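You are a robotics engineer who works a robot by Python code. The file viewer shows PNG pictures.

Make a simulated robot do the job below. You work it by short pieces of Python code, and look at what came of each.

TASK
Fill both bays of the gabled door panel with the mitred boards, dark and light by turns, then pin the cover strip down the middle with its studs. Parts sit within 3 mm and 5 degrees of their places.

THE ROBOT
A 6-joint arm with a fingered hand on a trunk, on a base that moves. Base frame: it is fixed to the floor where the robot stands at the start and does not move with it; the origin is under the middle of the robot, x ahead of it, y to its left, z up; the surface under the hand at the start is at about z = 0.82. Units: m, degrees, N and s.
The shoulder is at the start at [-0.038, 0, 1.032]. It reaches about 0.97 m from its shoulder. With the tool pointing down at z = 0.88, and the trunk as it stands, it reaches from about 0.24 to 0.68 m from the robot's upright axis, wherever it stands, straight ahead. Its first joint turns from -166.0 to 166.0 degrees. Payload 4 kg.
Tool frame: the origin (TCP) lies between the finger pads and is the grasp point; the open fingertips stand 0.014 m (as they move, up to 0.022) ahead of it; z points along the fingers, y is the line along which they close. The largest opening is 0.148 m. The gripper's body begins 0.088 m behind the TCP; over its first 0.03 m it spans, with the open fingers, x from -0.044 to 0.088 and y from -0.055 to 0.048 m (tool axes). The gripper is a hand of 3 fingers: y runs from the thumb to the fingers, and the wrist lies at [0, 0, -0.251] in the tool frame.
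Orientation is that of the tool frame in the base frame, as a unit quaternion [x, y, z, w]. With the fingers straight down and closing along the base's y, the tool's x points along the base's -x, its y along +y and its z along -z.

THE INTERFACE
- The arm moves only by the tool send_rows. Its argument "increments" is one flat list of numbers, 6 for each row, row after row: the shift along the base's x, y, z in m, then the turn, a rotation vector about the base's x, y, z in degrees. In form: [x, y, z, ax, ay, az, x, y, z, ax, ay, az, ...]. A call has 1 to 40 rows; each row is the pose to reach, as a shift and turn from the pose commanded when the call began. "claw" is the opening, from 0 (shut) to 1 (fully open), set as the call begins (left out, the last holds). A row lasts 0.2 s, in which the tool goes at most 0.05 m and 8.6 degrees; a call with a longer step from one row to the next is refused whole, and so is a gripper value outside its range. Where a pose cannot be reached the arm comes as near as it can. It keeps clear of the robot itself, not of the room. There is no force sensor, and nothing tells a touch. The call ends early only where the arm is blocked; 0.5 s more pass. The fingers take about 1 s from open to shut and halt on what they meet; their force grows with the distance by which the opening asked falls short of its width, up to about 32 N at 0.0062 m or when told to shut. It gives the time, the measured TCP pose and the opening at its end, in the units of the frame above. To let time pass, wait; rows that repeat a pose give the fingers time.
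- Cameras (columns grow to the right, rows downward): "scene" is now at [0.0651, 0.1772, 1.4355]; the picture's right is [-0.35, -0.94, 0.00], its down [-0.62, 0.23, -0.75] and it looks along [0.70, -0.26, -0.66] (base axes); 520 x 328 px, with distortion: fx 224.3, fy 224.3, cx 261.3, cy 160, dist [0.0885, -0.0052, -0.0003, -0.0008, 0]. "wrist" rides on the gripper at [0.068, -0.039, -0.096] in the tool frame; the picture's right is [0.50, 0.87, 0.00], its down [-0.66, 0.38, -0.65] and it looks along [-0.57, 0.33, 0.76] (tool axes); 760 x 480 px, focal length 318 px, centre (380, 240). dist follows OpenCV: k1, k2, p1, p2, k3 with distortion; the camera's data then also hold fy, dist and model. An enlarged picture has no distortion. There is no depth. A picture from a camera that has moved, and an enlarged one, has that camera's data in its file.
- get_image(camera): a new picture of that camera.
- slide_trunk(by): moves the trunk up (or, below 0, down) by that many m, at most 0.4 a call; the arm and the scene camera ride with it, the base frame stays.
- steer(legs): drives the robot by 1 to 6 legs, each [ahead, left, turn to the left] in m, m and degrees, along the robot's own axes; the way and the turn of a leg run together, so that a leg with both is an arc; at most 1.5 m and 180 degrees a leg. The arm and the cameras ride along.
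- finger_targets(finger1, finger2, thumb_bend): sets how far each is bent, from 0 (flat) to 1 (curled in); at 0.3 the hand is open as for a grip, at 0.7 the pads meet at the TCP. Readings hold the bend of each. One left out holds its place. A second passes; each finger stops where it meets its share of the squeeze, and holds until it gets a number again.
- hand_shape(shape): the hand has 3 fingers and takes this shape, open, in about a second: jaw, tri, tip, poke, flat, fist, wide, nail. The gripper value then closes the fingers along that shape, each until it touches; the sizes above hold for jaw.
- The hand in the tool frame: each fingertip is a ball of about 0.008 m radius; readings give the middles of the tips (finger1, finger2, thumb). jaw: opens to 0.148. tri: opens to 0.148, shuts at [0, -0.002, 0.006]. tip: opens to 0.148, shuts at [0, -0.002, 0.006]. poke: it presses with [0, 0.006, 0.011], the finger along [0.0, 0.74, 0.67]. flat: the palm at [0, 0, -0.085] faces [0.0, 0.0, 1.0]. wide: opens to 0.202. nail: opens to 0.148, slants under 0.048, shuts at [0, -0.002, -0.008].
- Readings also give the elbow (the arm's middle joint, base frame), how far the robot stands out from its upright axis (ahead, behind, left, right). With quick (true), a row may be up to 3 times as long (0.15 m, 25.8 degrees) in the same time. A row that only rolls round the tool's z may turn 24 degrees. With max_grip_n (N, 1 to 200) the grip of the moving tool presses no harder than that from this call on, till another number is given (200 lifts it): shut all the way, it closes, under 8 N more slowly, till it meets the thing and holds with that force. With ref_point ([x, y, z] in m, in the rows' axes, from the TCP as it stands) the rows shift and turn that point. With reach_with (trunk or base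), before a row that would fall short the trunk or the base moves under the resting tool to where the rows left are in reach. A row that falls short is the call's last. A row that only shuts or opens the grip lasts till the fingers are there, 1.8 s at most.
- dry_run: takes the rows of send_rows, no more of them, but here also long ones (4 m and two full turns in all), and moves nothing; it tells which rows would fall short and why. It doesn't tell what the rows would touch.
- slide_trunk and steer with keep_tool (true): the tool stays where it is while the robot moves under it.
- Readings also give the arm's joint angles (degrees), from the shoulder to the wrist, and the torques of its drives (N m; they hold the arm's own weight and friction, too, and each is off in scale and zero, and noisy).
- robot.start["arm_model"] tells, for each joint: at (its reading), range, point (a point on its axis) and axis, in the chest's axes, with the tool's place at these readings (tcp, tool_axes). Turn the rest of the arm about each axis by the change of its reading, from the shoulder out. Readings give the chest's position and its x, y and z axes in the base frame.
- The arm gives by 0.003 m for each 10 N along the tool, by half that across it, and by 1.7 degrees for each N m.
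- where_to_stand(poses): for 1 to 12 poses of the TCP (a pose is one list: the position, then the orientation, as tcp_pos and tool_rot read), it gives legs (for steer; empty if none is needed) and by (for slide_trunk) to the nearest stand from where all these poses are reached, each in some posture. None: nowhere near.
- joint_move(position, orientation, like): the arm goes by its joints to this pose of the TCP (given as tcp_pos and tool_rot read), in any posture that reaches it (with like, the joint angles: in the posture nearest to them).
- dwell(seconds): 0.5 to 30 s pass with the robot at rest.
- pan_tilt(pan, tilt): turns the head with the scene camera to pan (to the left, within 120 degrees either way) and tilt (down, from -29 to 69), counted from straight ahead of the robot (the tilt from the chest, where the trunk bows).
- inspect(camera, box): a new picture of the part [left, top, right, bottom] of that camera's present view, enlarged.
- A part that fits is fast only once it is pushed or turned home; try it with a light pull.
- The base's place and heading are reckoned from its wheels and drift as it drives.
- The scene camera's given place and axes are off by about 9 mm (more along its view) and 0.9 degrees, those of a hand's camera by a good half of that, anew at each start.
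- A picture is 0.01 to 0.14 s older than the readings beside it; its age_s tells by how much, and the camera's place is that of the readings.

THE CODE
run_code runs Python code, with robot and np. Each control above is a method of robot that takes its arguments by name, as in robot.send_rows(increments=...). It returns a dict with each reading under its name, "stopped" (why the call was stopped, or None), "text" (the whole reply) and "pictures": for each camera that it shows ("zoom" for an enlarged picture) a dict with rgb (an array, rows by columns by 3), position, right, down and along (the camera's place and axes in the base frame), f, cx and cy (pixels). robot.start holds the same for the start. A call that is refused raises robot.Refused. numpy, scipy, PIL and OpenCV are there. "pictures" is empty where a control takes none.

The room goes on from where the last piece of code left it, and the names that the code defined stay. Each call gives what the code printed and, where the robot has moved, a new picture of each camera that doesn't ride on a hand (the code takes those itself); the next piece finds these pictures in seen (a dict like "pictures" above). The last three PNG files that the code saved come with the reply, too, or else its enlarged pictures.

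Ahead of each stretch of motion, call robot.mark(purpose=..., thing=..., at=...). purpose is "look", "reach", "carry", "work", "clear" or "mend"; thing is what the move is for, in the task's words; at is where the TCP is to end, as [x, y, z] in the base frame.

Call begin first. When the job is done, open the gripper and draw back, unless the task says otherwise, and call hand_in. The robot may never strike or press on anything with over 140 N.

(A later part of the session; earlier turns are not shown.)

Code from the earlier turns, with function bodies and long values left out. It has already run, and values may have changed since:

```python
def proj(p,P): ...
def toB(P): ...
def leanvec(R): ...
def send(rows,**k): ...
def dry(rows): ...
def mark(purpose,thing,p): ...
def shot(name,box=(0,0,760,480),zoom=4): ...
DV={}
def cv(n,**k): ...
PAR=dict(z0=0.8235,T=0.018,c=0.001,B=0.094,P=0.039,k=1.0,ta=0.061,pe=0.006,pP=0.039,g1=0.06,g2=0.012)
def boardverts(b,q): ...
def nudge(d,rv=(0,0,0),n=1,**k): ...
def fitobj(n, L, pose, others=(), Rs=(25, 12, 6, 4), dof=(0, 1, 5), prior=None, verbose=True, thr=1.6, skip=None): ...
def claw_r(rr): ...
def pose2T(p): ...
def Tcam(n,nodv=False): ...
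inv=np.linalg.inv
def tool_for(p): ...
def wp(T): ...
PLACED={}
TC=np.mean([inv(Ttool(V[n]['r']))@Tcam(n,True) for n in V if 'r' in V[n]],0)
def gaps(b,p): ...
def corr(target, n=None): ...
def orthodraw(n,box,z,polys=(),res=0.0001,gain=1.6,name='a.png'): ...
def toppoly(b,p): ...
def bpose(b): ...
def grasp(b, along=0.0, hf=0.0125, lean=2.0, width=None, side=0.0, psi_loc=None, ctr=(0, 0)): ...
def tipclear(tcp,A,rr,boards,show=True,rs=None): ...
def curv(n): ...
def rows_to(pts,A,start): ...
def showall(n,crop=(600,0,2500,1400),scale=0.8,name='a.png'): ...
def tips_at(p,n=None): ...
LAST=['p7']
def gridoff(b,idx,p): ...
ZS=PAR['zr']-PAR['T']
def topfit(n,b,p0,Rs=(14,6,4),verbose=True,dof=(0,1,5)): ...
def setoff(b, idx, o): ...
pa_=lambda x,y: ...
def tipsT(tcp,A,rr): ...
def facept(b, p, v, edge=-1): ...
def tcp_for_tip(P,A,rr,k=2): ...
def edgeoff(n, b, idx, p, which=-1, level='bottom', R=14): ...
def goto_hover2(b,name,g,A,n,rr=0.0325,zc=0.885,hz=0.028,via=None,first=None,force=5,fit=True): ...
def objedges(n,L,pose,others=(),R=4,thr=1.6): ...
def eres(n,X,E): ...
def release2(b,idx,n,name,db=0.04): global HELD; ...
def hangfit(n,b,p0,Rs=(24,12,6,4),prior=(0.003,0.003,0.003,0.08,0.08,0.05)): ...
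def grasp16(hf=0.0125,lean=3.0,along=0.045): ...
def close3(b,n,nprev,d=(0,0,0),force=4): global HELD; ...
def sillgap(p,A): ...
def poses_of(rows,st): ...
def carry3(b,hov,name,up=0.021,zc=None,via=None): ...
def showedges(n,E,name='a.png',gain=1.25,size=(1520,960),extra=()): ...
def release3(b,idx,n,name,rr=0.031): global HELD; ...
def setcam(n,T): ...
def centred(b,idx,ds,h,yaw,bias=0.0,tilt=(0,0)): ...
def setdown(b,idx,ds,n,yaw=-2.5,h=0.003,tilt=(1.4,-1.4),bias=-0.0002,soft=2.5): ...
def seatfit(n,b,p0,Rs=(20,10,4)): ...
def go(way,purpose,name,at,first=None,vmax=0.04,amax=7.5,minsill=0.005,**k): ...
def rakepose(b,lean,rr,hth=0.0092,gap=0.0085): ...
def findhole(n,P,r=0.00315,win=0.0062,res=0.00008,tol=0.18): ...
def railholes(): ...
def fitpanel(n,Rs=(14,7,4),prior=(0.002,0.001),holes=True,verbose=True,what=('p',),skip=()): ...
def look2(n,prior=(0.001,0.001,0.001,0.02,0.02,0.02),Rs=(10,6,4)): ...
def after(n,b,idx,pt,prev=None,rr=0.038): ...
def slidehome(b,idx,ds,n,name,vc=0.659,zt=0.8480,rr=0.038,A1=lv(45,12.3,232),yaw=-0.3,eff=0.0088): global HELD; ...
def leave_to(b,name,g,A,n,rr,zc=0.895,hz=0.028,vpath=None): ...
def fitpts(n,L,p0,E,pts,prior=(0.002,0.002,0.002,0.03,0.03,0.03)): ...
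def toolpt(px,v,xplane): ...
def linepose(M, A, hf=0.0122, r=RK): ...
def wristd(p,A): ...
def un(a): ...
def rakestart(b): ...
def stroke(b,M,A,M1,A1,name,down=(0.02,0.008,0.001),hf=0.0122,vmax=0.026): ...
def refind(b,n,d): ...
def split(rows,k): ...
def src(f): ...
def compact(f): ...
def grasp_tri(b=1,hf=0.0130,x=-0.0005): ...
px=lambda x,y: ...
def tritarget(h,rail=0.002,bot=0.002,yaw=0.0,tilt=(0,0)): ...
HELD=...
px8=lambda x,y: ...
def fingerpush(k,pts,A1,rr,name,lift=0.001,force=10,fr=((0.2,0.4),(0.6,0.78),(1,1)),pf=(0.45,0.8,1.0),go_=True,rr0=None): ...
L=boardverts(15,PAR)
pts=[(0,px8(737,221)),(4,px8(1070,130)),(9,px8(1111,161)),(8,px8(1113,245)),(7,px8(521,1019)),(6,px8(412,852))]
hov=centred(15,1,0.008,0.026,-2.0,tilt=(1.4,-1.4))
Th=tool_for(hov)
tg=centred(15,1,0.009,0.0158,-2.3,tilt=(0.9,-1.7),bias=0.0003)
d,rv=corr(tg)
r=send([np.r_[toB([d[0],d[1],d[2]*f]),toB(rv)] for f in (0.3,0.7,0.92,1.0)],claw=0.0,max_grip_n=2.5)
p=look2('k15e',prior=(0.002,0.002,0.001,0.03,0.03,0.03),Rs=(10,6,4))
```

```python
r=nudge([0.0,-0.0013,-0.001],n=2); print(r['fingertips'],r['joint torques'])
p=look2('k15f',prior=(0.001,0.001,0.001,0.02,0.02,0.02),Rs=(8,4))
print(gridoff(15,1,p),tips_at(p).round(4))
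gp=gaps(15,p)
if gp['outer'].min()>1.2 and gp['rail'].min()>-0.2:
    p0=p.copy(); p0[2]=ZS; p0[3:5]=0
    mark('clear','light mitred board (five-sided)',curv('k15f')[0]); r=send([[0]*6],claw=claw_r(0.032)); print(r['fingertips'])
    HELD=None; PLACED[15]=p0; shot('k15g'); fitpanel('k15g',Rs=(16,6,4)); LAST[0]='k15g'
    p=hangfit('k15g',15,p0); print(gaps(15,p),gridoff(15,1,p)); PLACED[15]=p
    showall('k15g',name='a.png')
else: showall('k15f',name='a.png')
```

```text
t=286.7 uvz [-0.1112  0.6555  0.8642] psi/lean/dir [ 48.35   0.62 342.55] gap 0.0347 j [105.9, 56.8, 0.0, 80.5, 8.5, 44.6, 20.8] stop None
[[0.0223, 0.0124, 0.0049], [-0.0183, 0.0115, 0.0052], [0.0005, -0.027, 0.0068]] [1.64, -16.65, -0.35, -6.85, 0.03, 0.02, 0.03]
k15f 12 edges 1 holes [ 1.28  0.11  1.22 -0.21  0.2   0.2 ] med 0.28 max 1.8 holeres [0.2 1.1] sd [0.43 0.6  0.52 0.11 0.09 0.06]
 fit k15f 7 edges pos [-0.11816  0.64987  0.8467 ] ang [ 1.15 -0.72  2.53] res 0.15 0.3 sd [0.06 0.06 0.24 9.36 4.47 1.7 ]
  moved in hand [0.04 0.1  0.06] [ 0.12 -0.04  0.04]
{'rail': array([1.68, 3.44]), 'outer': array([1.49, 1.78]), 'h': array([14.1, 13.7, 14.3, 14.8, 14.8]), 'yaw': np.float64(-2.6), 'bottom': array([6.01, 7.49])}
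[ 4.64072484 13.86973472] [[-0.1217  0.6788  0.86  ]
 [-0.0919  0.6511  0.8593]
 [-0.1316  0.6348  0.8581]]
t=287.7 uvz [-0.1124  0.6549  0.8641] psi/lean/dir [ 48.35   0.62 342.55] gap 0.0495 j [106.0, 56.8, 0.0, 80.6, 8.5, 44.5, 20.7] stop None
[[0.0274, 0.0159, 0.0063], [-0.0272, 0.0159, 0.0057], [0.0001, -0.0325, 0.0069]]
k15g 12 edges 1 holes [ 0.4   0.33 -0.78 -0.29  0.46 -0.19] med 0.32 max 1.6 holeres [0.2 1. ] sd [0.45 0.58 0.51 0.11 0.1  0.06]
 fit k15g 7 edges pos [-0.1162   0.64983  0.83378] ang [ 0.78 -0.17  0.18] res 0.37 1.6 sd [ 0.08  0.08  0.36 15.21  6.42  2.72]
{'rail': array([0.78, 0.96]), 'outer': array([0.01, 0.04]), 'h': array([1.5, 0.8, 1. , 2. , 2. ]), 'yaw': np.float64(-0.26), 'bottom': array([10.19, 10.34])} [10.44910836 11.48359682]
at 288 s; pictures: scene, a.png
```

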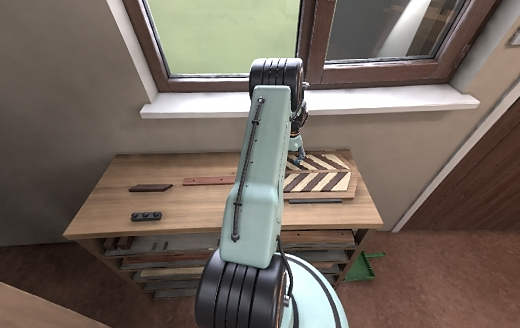

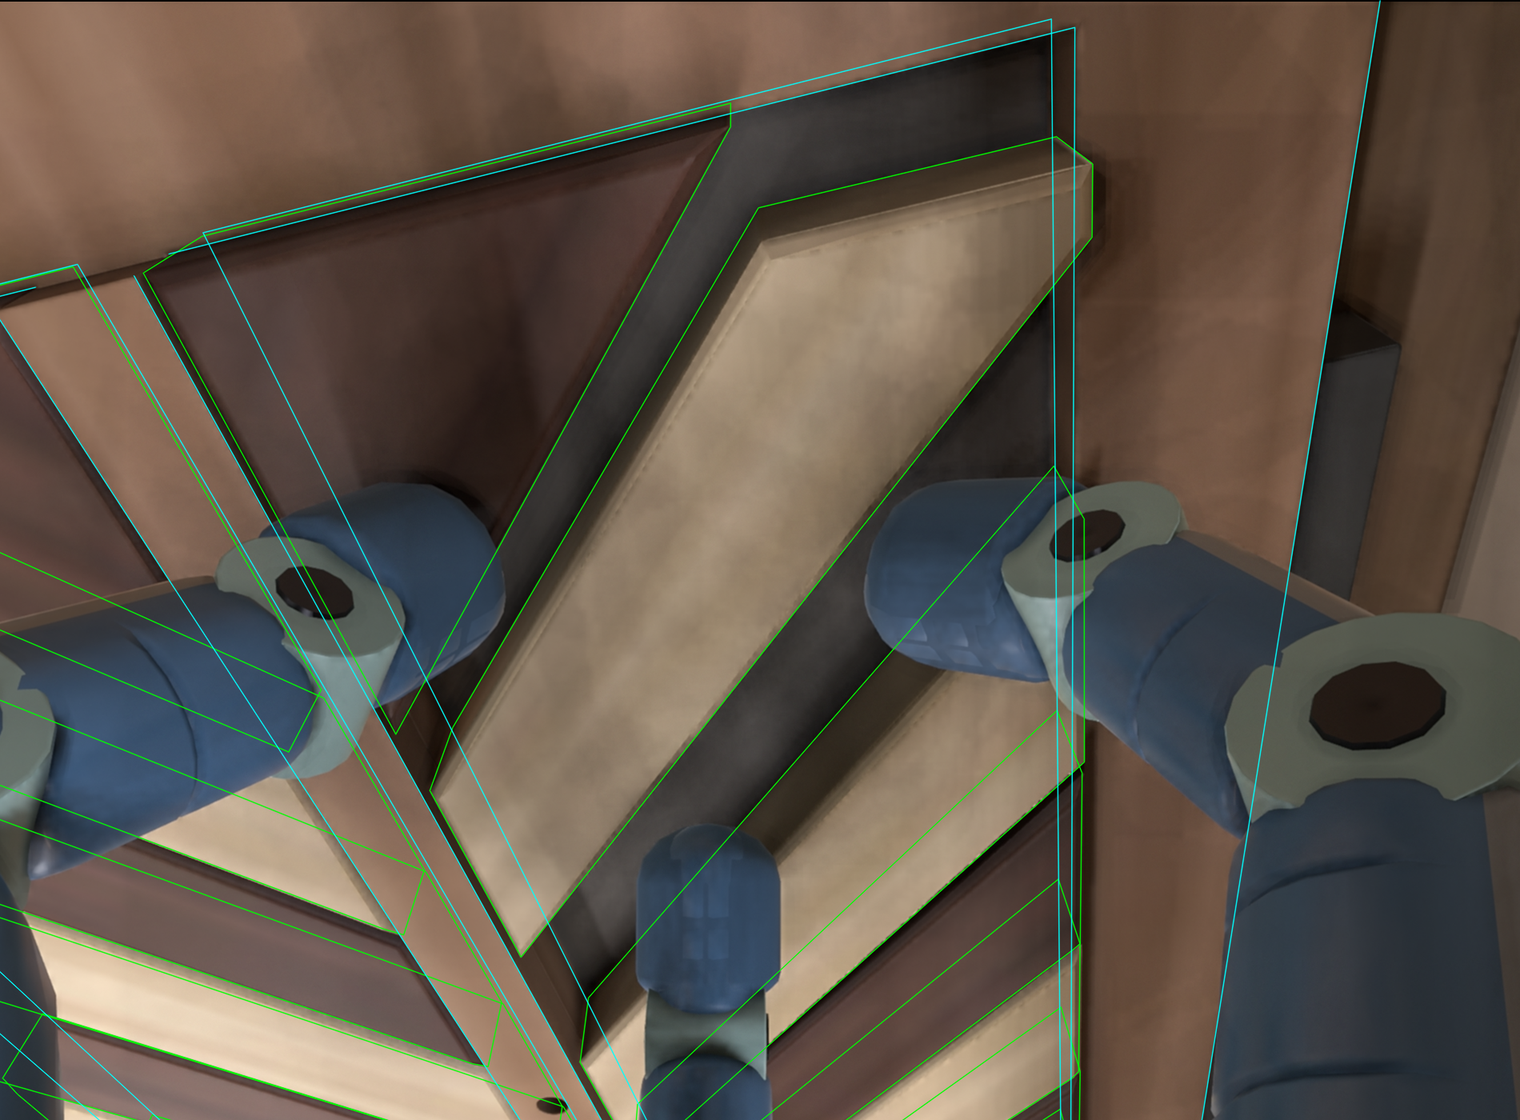

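```python
p=seatfit('k15g',15,np.r_[p[:2],ZS,0,0,p[5]],Rs=(6,4)); print(gaps(15,p),gridoff(15,1,p)); PLACED[15]=p
print(facept(15,p,0.652,-1),facept(9,PLACED[9],0.6565,0))
rows=fingerpush(1,[(-0.0888,0.6565,0.8465),(-0.1040,0.6565,0.8462)],(60,12.5,-1),0.042,'light mitred board (five-sided)',go_=False,rr0=0.032,fr=((0.1,0.3),(0.35,0.65),(0.75,0.93),(1,1)),pf=(0.3,0.65,0.9,1.0))
```

```text
fit k15g 7 edges pos [-0.11615  0.64981  0.83348] ang [ 0.   -0.01  0.04] res 0.45 1.7 sd [0.05 0.05 0.09 1.91 1.81 1.11]
{'rail': array([0.71, 0.79]), 'outer': array([-0.07, -0.05]), 'h': array([1., 1., 1., 1., 1.]), 'yaw': np.float64(-0.12), 'bottom': array([10.37, 10.44])} [10.70294266 11.2582051 ]
-0.09892566131633833 -0.07183163448450694
0.0093 [('f1', 36.4, 'P15', 6.4), ('f2', 35.7, 'P9', 4.0), ('th', 36.4, 'P1', 1.9)]
0.0081 [('f1', 39.0, 'P15', 4.6), ('f2', 34.5, 'P15', 4.4), ('th', 39.3, 'P1', 4.8)]
0.009 [('f1', 40.5, 'P15', 6.1), ('f2', 31.3, 'P15', 2.9), ('th', 40.4, 'P1', 5.9)]
0.0098 [('f1', 39.4, 'P15', 4.9), ('f2', 26.1, 'P15', 2.1), ('th', 38.4, 'P1', 4.0)]
0.0101 [('f1', 37.2, 'P15', 2.7), ('f2', 22.9, 'P15', 2.2), ('th', 35.9, 'P1', 1.5)]
0.0101 [('f1', 37.1, 'P15', 2.7), ('f2', 22.8, 'P15', -1.0), ('th', 35.8, 'P1', 1.4)]
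0.0101 [('f1', 37.0, 'P15', 2.7), ('f2', 22.7, 'P15', -4.8), ('th', 35.7, 'P1', 1.3)]
0.0101 [('f1', 36.9, 'P15', 3.9), ('f2', 22.7, 'P15', -7.4), ('th', 35.7, 'P1', 1.2)]
0.0101 [('f1', 36.9, 'P15', 4.7), ('f2', 22.6, 'P15', -8.0), ('th', 35.6, 'P1', 1.2)]
9 rows: every row is in reach
at 288 s; pictures: scene
```

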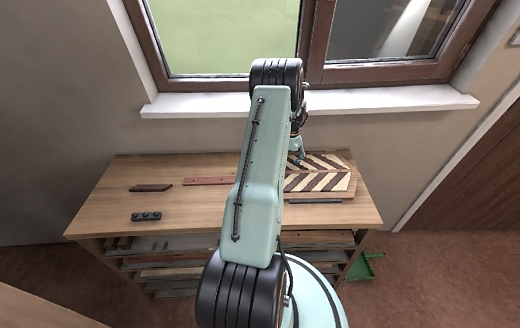

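```python
mark('work','light mitred board (five-sided)',tcp_for_tip((-0.104,0.6565,0.8462),(60,12.5,-1),0.042,1))
r=send(rows,claw=claw_r(0.042),max_grip_n=10); print(r['fingertips'],r['joint torques'])
pt=centred(15,1,0.0003,0.00103,-0.1)
after('k15h',15,1,pt,rr=0.042)
p=hangfit('k15h',15,PLACED[15],Rs=(8,4),prior=(0.002,0.002,0.002,0.04,0.04,0.03)); print(gaps(15,p),gridoff(15,1,p))
showall('k15h',name='b.png')
```

```text
t=289.7 uvz [-0.1424  0.656   0.8608] psi/lean/dir [ 59.97  12.44 355.26] gap 0.0683 j [107.8, 58.2, 0.0, 79.7, 23.3, 48.8, -3.1] stop None
[[0.0364, 0.0208, 0.0061], [-0.0359, 0.0213, 0.0055], [0.0006, -0.0418, 0.0055]] [1.61, -16.62, -0.3, -6.12, 0.15, 0.3, 0.03]
k15h 9 edges 2 holes [ 0.22 -0.91 -1.55 -1.01  0.05 -0.38] med 0.27 max 1.3 holeres [-0.4  0.6  0.2  0.3] sd [0.96 1.25 0.68 0.22 0.16 0.09]
[[-0.1649  0.6916  0.8607]
 [-0.1034  0.6553  0.8467]
 [-0.165   0.6189  0.8594]]
 fit k15h 2 edges pos [-0.12429  0.64782  0.83348] ang [-0.   -0.01  1.07] res 0.49 0.9 sd [0.13 0.18 0.1  2.   2.   2.29]
{'rail': array([-0.93, -0.15]), 'outer': array([2.58, 2.71]), 'h': array([1., 1., 1., 1., 1.]), 'yaw': np.float64(-1.14), 'bottom': array([1.26, 1.91])} [-1.16912508  2.86197219]
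 fit k15h 3 edges pos [-0.12427  0.648    0.83333] ang [-0.15 -0.93  0.73] res 0.25 0.7 sd [ 0.22  0.69  1.14 35.18 28.41 11.14]
{'rail': array([-0.87, -0.32]), 'outer': array([2.19, 2.28]), 'h': array([0.1, 1.3, 1.9, 0.1, 0. ]), 'yaw': np.float64(-0.81), 'bottom': array([1.61, 2.06])} [-0.38505371  2.48072536]
at 290 s; pictures: scene, a.png, b.png
```

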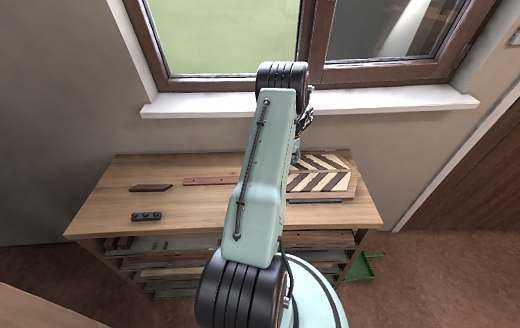

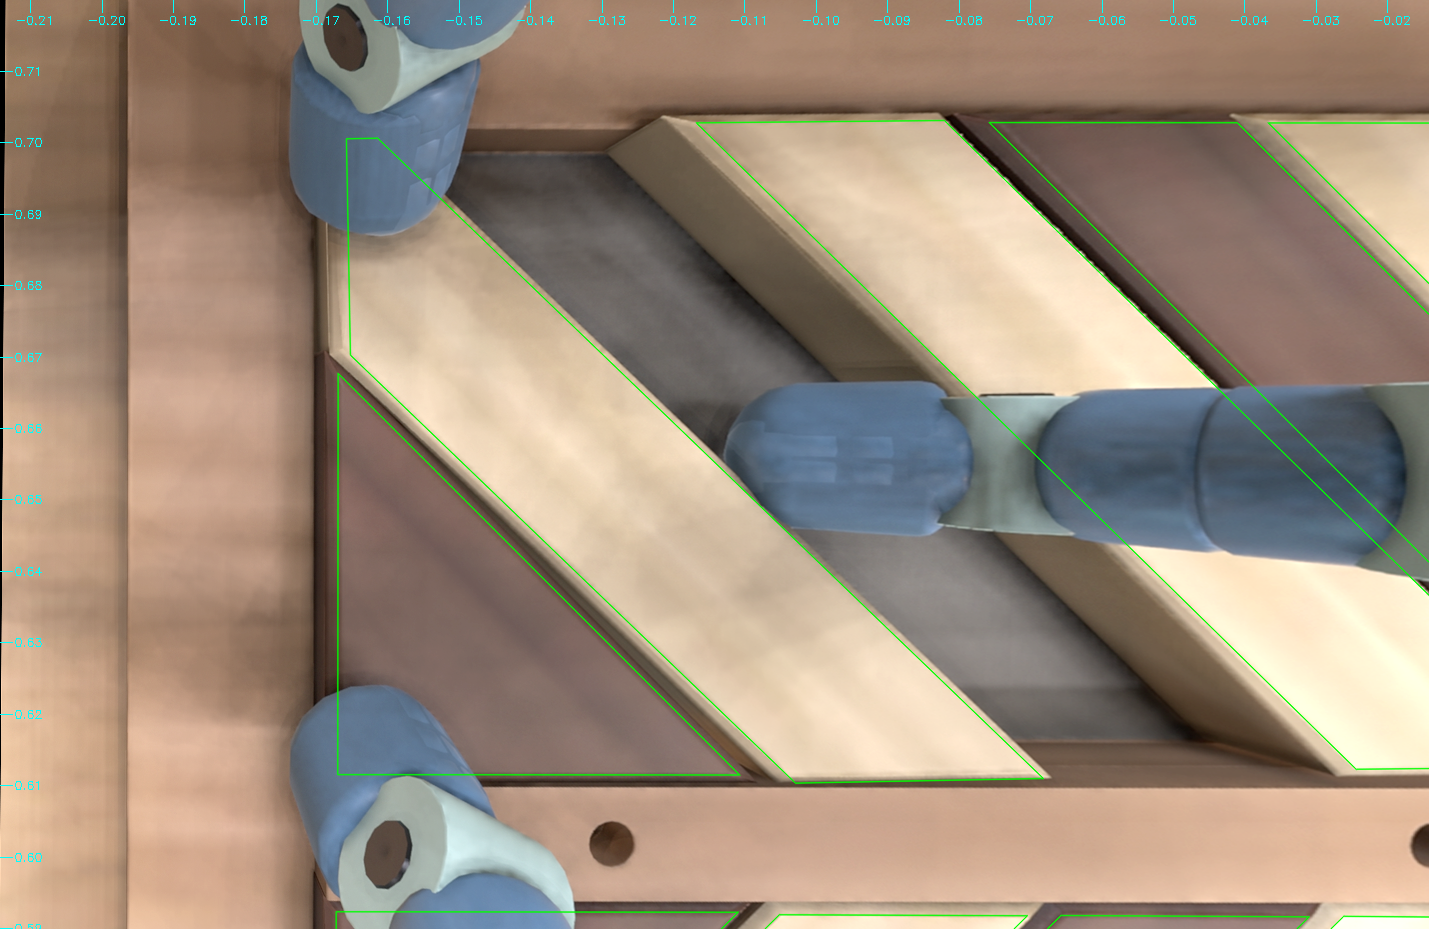

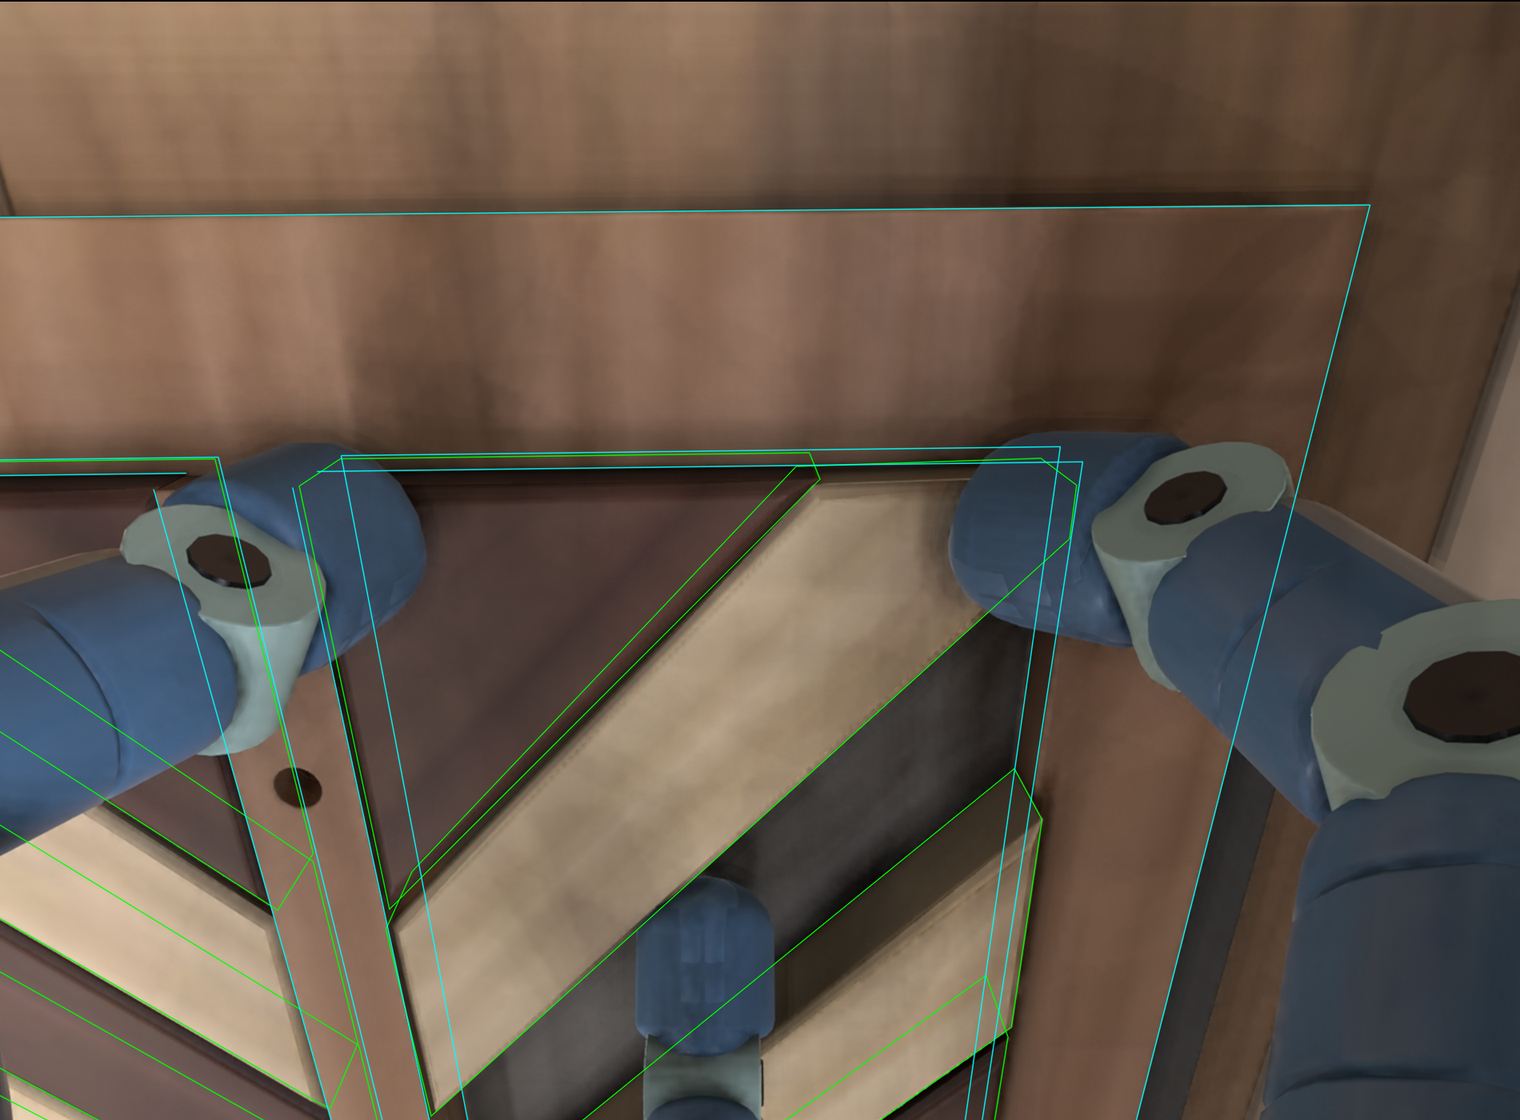

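```python
r=nudge([-0.0014,0.0002,0.0],n=2); print(r['fingertips'],r['joint torques'])
shot('k15i'); fitpanel('k15i',Rs=(20,8,5,4)); LAST[0]='k15i'
s=curv('k15i'); print(tipsT(s[0],leanvec(s[1]),0.042).round(4))
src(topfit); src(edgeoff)
PLACED[15]=centred(15,1,0.0003,0.00103,-0.3)
polys=[(toppoly(k,q),(0,255,0)) for k,q in PLACED.items()]
orthodraw('k15i',(-0.19,-0.01,0.59,0.72),PAR['zr'],polys,res=0.00011,gain=1.5,name='a.png')
```

```text
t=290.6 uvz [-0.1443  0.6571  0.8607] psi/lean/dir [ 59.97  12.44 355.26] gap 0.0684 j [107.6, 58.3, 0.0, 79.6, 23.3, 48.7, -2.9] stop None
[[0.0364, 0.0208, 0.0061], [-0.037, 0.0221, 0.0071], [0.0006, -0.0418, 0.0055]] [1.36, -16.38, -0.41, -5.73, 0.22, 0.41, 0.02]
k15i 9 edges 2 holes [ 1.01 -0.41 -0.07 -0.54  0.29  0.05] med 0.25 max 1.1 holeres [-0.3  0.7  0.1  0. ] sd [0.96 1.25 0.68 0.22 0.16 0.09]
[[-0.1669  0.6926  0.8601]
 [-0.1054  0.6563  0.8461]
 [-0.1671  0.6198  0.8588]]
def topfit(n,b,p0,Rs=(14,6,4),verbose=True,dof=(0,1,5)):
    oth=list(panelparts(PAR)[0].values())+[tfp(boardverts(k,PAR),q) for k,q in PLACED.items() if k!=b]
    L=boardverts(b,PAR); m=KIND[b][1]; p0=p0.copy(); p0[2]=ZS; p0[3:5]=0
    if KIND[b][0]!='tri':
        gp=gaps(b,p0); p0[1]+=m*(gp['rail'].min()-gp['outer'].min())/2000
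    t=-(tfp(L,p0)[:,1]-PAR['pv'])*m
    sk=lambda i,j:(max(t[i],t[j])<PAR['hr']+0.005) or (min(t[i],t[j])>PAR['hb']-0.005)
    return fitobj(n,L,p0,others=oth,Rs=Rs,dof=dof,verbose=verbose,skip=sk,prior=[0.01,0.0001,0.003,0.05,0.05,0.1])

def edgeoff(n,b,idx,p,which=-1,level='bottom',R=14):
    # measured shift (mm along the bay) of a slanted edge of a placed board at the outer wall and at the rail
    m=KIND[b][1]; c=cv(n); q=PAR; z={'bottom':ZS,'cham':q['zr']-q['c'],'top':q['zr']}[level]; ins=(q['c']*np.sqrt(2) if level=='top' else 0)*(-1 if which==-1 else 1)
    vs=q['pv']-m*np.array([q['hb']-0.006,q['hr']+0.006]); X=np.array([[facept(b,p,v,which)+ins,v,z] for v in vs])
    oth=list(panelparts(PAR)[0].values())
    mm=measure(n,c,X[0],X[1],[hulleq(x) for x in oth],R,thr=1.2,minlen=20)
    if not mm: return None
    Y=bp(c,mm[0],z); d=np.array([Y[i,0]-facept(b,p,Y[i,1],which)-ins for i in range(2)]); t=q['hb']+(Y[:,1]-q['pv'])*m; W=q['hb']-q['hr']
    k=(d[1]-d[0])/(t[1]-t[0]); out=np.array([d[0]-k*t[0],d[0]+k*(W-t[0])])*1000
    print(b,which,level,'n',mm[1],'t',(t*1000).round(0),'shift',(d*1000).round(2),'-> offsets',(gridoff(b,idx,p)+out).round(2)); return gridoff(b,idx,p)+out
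at 291 s; pictures: scene, a.png
```

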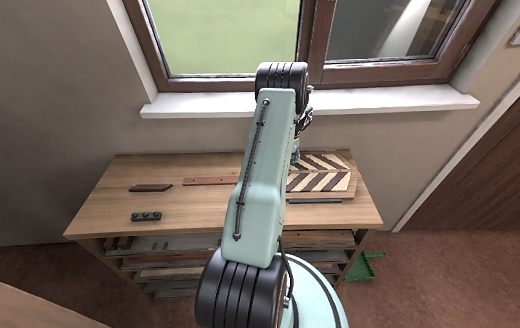

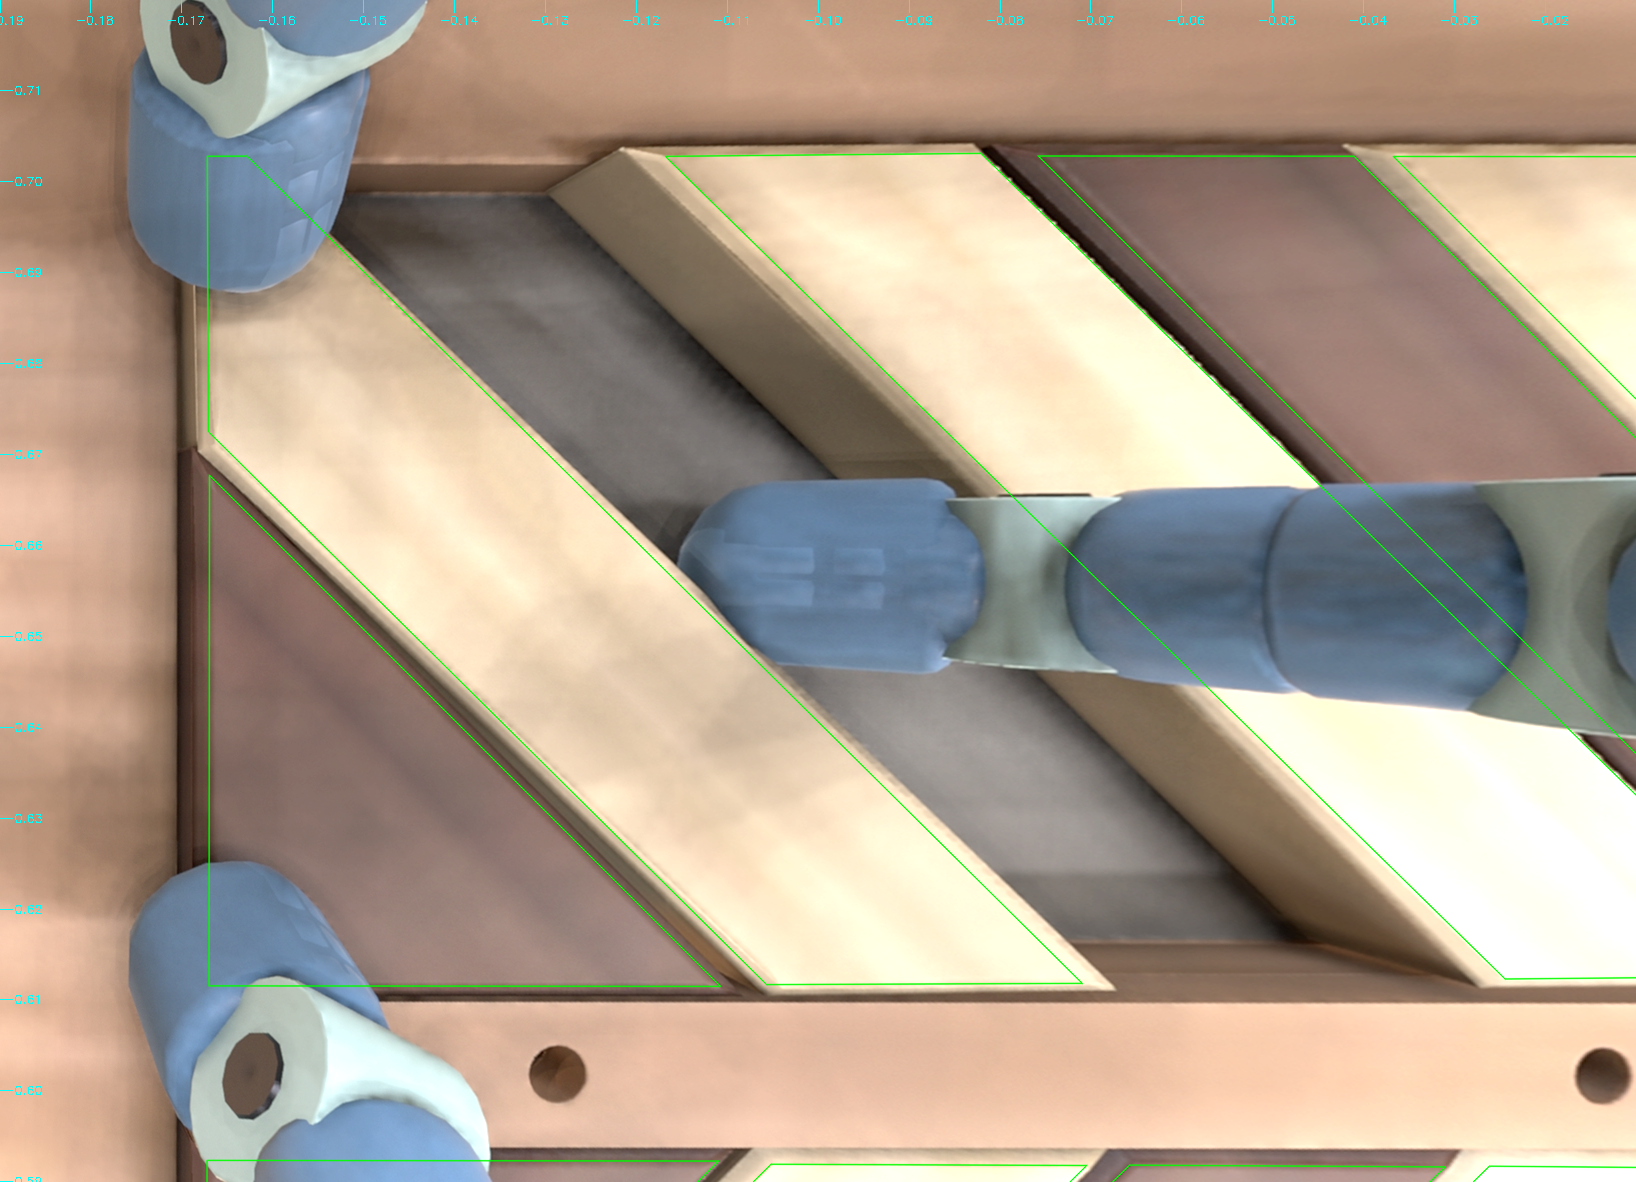

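```python
n='k15i'
o15=edgeoff(n,15,1,PLACED[15],which=-1,level='top',R=16)
o15b=edgeoff('k15h',15,1,PLACED[15],which=-1,level='top',R=20)
o9=edgeoff(n,9,3,PLACED[9],which=0,level='bottom',R=10)
o9c=edgeoff(n,9,3,PLACED[9],which=0,level='cham',R=6)
o9d=edgeoff('k15g',9,3,PLACED[9],which=0,level='bottom',R=10)
o9e=edgeoff('k1f',9,3,PLACED[9],which=0,level='bottom',R=10)
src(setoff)
```

```text
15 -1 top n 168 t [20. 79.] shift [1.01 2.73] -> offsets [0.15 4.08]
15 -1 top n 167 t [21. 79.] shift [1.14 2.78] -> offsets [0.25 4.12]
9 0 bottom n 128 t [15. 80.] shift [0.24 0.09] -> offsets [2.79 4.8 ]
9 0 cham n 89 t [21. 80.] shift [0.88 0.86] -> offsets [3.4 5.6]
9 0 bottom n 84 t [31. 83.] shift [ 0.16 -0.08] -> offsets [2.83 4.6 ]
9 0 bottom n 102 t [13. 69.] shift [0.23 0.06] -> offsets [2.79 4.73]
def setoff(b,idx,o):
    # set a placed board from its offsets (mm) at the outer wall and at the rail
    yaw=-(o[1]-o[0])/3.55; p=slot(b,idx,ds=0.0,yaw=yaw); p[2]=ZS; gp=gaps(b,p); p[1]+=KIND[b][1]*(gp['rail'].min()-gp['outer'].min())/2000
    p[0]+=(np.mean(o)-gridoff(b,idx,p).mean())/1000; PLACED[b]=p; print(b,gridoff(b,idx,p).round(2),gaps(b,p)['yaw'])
at 291 s; pictures: none, as the robot has not moved
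```

```python
n='k15i'; c=cv(n); print(c['position'])
def opx(x,y,u0=-0.19,v1=0.72,res=0.00011): return proj(c,np.array([[u0+x*res,v1-y*res,PAR['zr']]]))[0][0]
L=boardverts(15,PAR)
p=fitpts(n,L,PLACED[15],[],[(5,opx(198,452)),(6,opx(765,993)),(7,opx(1115,989))],prior=(0.003,0.003,0.0001,0.002,0.002,0.03)); print(gaps(15,p),gridoff(15,1,p))
p[2]=ZS;p[3:5]=0
o=edgeoff(n,15,1,p,which=-1,level='cham',R=8)
o=edgeoff(n,1,0,PLACED[1],which=0,level='top',R=6)
PLACED[15]=p
polys=[(toppoly(k,q),(0,255,0)) for k,q in PLACED.items()]
orthodraw('k15i',(-0.175,-0.06,0.605,0.70),PAR['zr'],[],res=0.00007,gain=1.3,name='a.png')
```

```text
[-0.19843923  0.66015612  0.96952285]
[ 0.6 -0.3 -1.3  0.5  0.7  0.1  0.4 -0.2 -0.3  0.3  0.1  0.6]
{'rail': array([0.1 , 0.97]), 'outer': array([1.7 , 1.84]), 'h': array([1., 1., 1., 1., 1.]), 'yaw': np.float64(-1.29), 'bottom': array([0.  , 0.73])} [-1.51750257  3.00842765]
15 -1 cham n 177 t [20. 79.] shift [0.43 0.05] -> offsets [-0.96  2.95]
at 291 s; pictures: a.png
```

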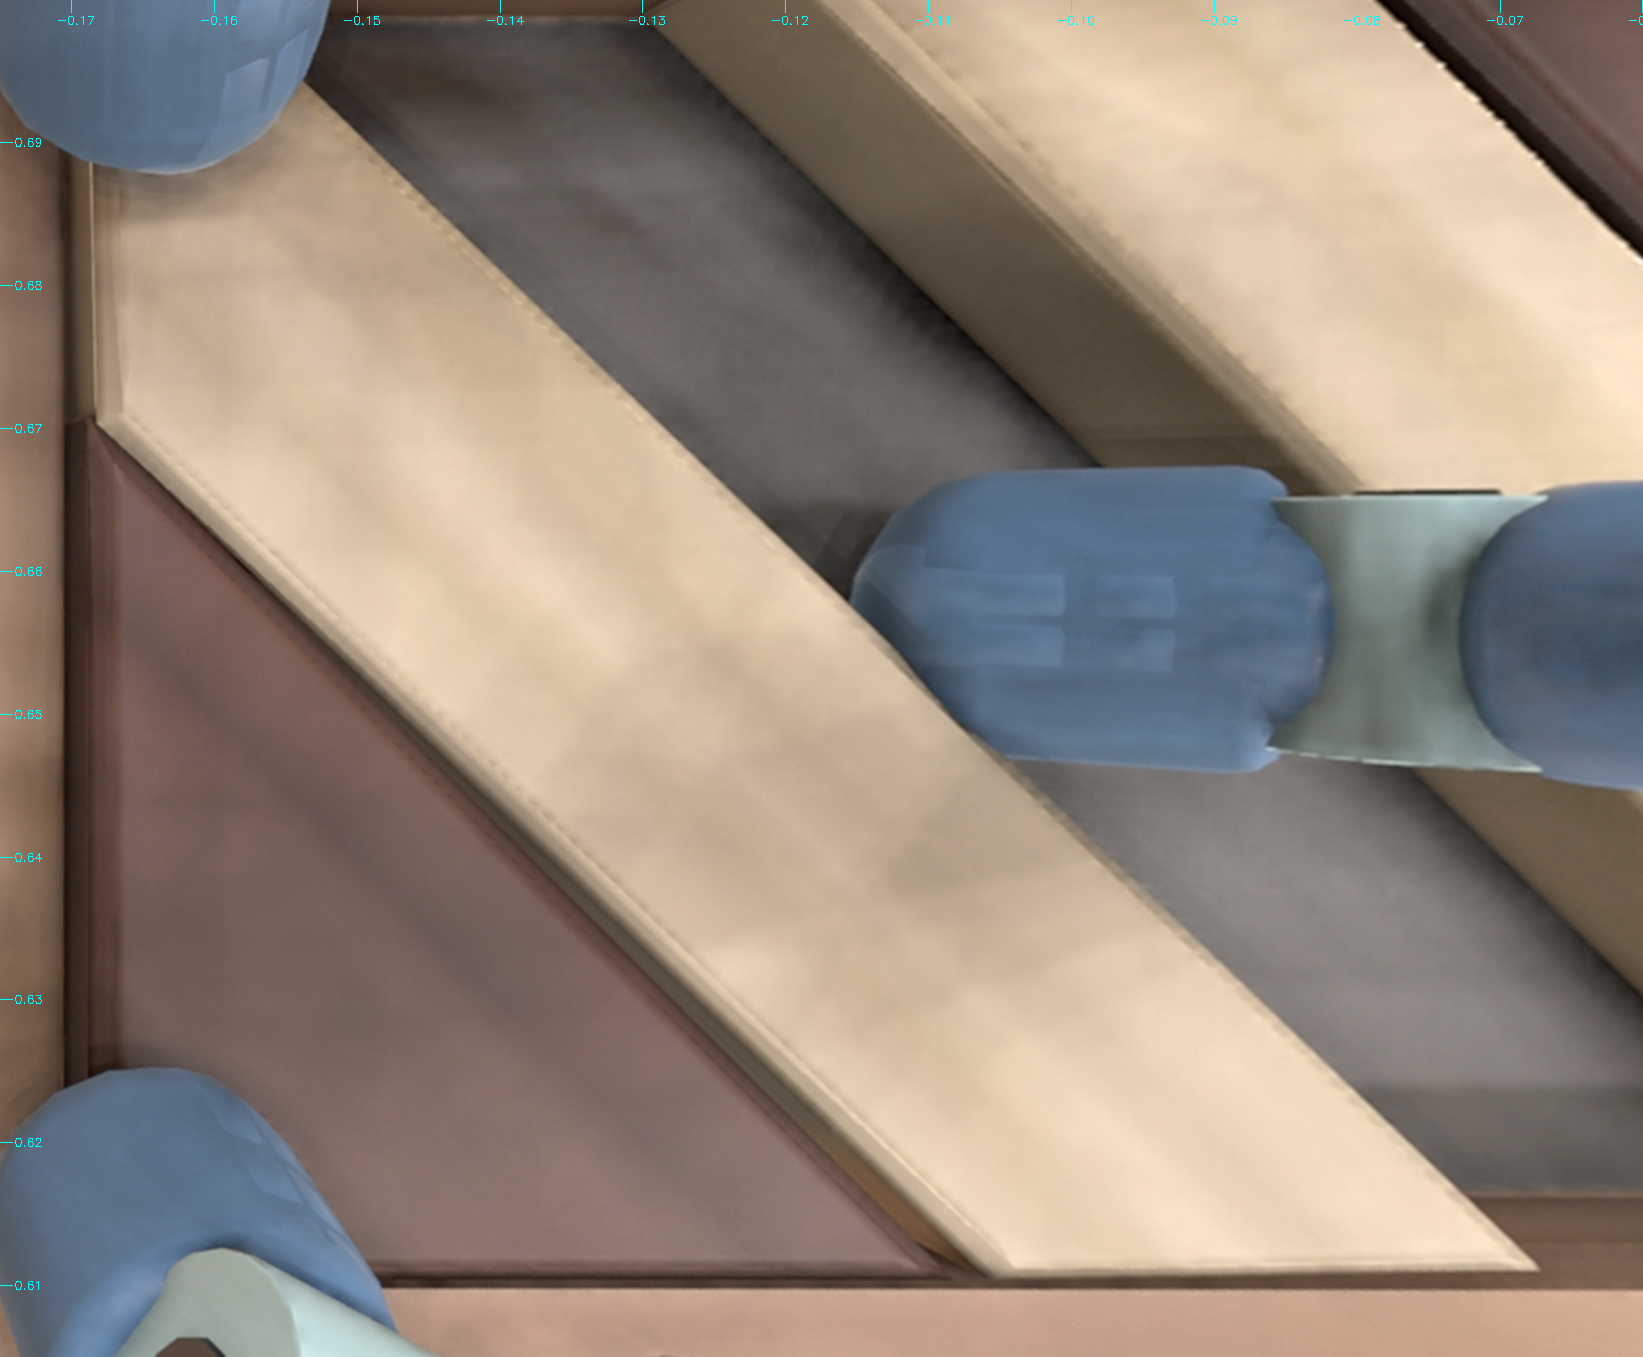

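```python
setoff(15,1,(-0.96,2.95)); 
print('eff',-0.1041-facept(15,PLACED[15],0.6563,-1))
pt=centred(15,1,0.0002,0.00103,0.0); f1=facept(15,PLACED[15],0.6265,-1); f2=facept(15,pt,0.6265,-1); print(f1,f2,facept(9,PLACED[9],0.6265,0))
st=curv(LAST[0]); a0=leanvec(st[1]); t0=tipsT(st[0],a0,0.042)[1]; print(t0,a0)
tips=[t0+[0.003,0.001,0.0003],t0+[0.012,-0.0065,0.0006],t0+[0.025,-0.0195,0.0006],np.array([f1+0.0135,0.6270,0.8467]),np.array([f1+0.0105,0.6265,0.8466]),np.array([f2+0.0095,0.6265,0.8465]),np.array([f2+0.0082,0.6265,0.8465])]
rows=np.array(rows_to([tcp_for_tip(t,a0,0.042,1) for t in tips],a0,st))
for x in poses_of(rows,st): print(round(sillgap(*x),4),[(t[0],float(t[1]),t[2][0][0],float(t[2][0][1])) for t in tipclear(x[0],x[1],0.042,[],show=False)])
print(dry(rows)['text'])
```

```text
15 [-0.95  2.94] -1.1
eff 0.009107387096861472
-0.08218677073129874 -0.08418453827260303 -0.04112898242846909
[-0.10541582  0.65632908  0.84606014] [60.00338766 12.23278633 -1.02964793]
0.0093 [('f1', 36.8, 'P15', 2.3), ('f2', 22.8, 'P15', 0.1), ('th', 35.5, 'P1', 1.0)]
0.0168 [('f1', 37.1, 'P15', 2.6), ('f2', 23.1, 'P15', 0.9), ('th', 35.8, 'P1', 1.3)]
0.0298 [('f1', 37.1, 'P15', 2.6), ('f2', 23.1, 'P15', 0.6), ('th', 35.8, 'rail', 1.3)]
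0.0396 [('f1', 37.1, 'P15', 2.7), ('f2', 23.1, 'P15', 1.6), ('th', 35.8, 'P3', 1.4)]
0.0401 [('f1', 37.0, 'P15', 2.6), ('f2', 23.0, 'P15', -0.8), ('th', 35.7, 'P3', 1.3)]
0.0401 [('f1', 36.9, 'P15', 2.5), ('f2', 22.9, 'P15', -2.9), ('th', 35.6, 'P3', 1.2)]
0.0401 [('f1', 36.9, 'P15', 2.5), ('f2', 22.9, 'P15', -3.8), ('th', 35.6, 'P3', 1.2)]
7 rows: every row is in reach
every row is in reach
fingertips at the last pose, as now bent (base frame): [[0.507, -0.45, 0.86], [0.435, -0.458, 0.845], [0.463, -0.391, 0.859]]
at 291 s; pictures: scene
```

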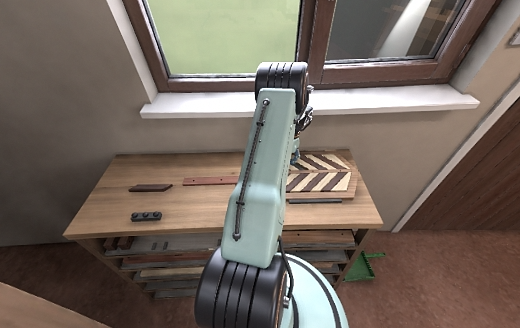

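```python
tips=[t0+[0.004,0.001,0.0003],t0+[0.0135,-0.0060,0.0006],t0+[0.0265,-0.019,0.0006],np.array([f1+0.0140,0.6275,0.8467]),np.array([f1+0.0105,0.6268,0.8466]),np.array([f2+0.0095,0.6268,0.8465]),np.array([f2+0.0083,0.6268,0.8465])]
rows=np.array(rows_to([tcp_for_tip(t,a0,0.042,1) for t in tips],a0,st))
mark('work','light mitred board (five-sided)',tcp_for_tip(tips[-1],a0,0.042,1)); r=send(rows); print(r['fingertips'],r['joint torques'])
n='k15j'; shot(n); fitpanel(n,Rs=(20,8,5,4)); LAST[0]=n
s=curv(n); print(tipsT(s[0],leanvec(s[1]),0.042).round(4))
PLACED[15]=centred(15,1,0.0003,0.00103,-0.2)
o=edgeoff(n,15,1,PLACED[15],which=-1,level='cham',R=14)
o9=edgeoff(n,9,3,PLACED[9],which=0,level='bottom',R=10)
polys=[(toppoly(k,q),(0,255,0)) for k,q in PLACED.items()]
orthodraw(n,(-0.19,-0.01,0.59,0.72),PAR['zr'],polys,res=0.00011,gain=1.3,name='a.png')
```

```text
t=292.3 uvz [-0.1145  0.6266  0.8607] psi/lean/dir [ 59.97  12.44 355.26] gap 0.0687 j [111.2, 56.3, 0.0, 84.8, 23.7, 46.7, -7.5] stop None
[[0.0364, 0.0208, 0.0061], [-0.0371, 0.0215, 0.0063], [0.0006, -0.0418, 0.0055]] [1.29, -16.07, -0.29, -6.04, 0.17, 0.44, 0.02]
k15j 10 edges 2 holes [-0.44  0.44  0.14 -0.24  0.16 -0.82] med 0.24 max 1.5 holeres [-0.7 -1.5  0.3  0.3] sd [0.87 1.1  0.68 0.18 0.15 0.08]
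[[-0.1373  0.6625  0.8604]
 [-0.0758  0.6263  0.8463]
 [-0.1375  0.5898  0.859 ]]
15 -1 cham n 172 t [13. 70.] shift [ 0.55 -0.21] -> offsets [0.61 0.16]
9 0 bottom n 135 t [20. 57.] shift [0.51 0.31] -> offsets [3.14 4.84]
at 292 s; pictures: scene, a.png
```

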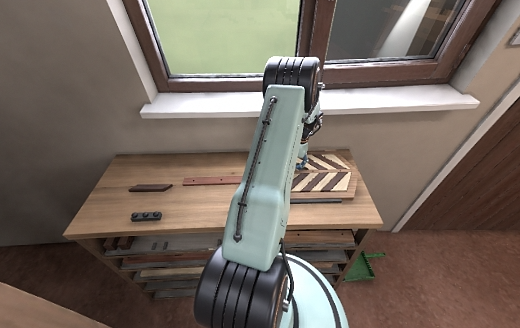

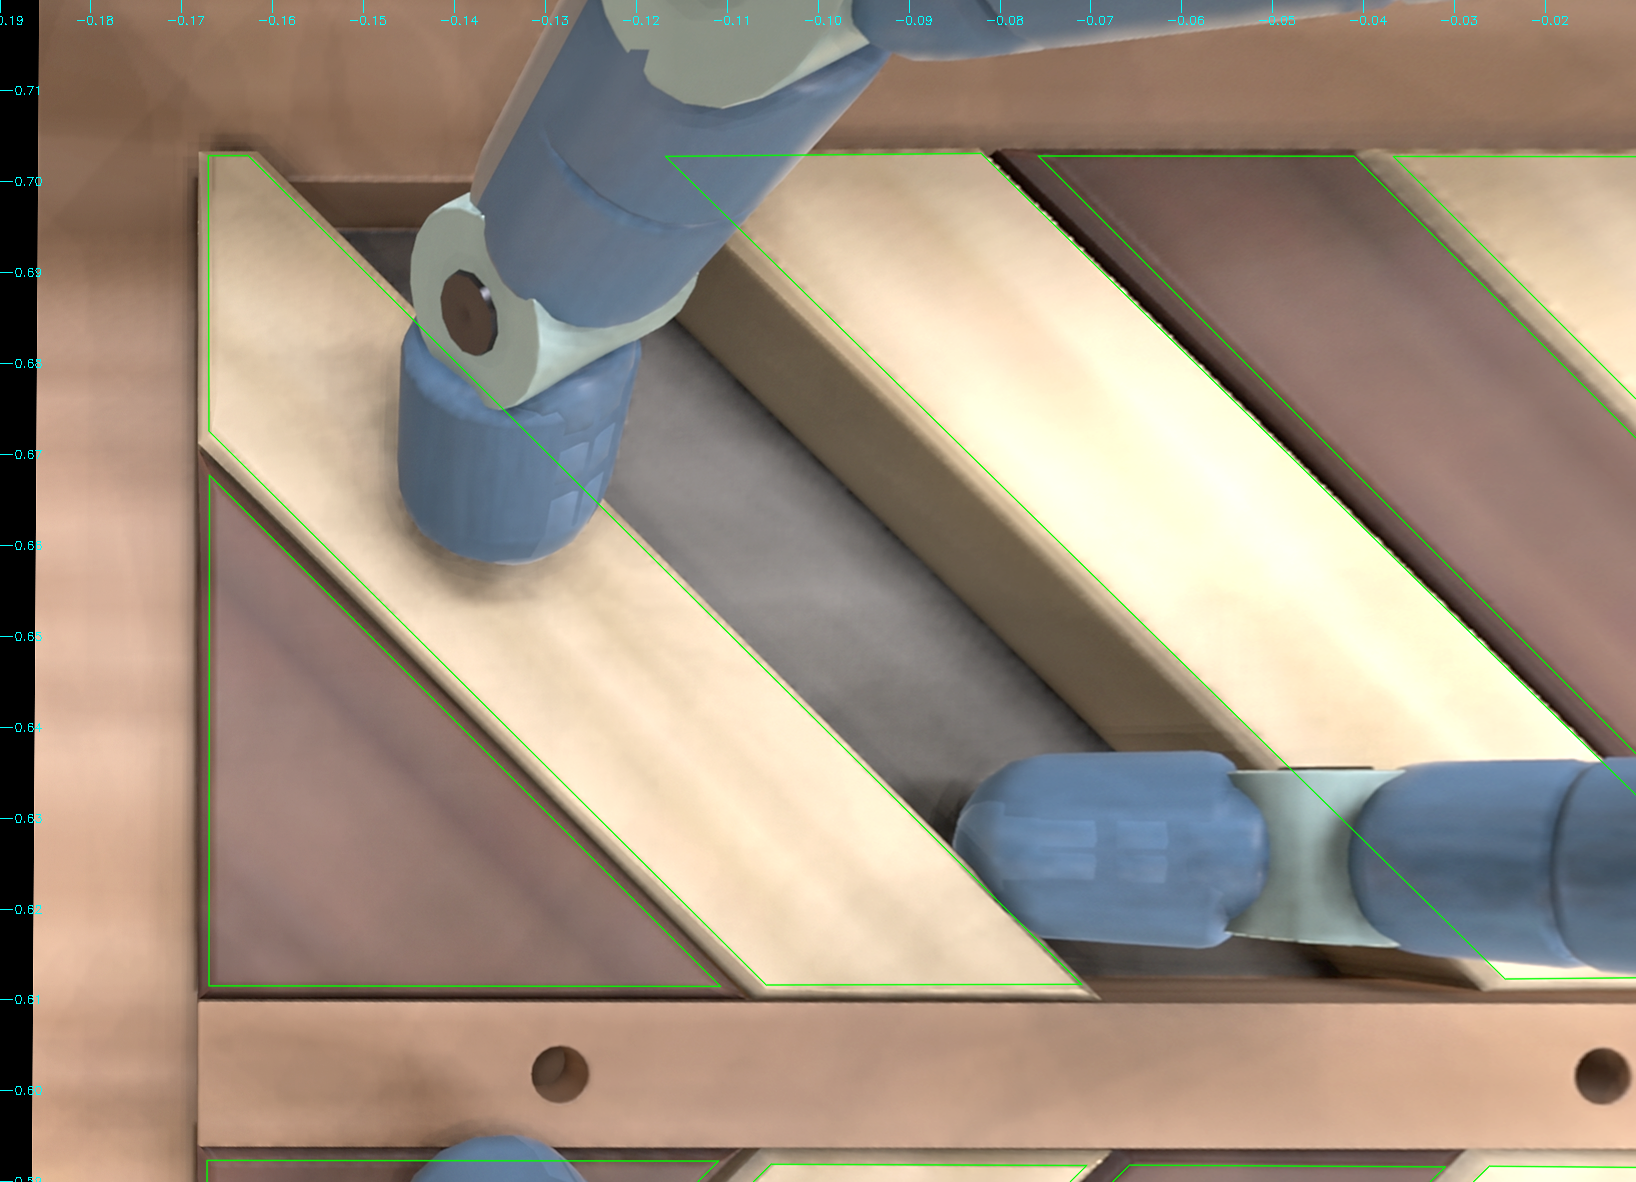

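```python
setoff(15,1,(0.3,0.0)); setoff(9,3,(2.8,4.75))
g,A,rr=grasp(2,along=0.006,hf=0.0142,lean=2.5); A=A+[0,0.3,0]; print(g,A,rr,wristd(g,A))
goto_hover2(2,'dark mitred board',g,A,'k2a',rr=0.0318,zc=0.89,first=[[0.003,0.001,0.001],[0.003,0.001,0.017]],fit=True)
showall('k2a',name='a.png')
```

```text
15 [0.21 0.09] 0.08
9 [2.78 4.78] -0.55
[-0.67113964  0.56014276  0.84268791] [88.15253199  0.21940297 -2.49870049] 0.026699100655033458 0.6238418548949668
18 rows: every row is in reach
t=296.5 uvz [-0.6681  0.5608  0.8702] psi/lean/dir [ 87.96   2.26 281.03] gap 0.048 j [50.9, 54.2, 0.0, 73.8, 4.6, 46.8, 39.3] stop None
k2a 8 edges [-0.36 -2.17  2.61  0.26  1.88  1.67] med 0.38 max 1.7 sd [0.76 1.71 1.28 0.26 0.2  0.24]
 fit k2a 5 edges pos [-0.67727  0.55385  0.82358] ang [ 0.    0.   43.21] res 0.45 1.3 sd [0.12 0.05 1.18]
board moved [0.1 0. ] 0.06
at 296 s; pictures: scene, a.png
```

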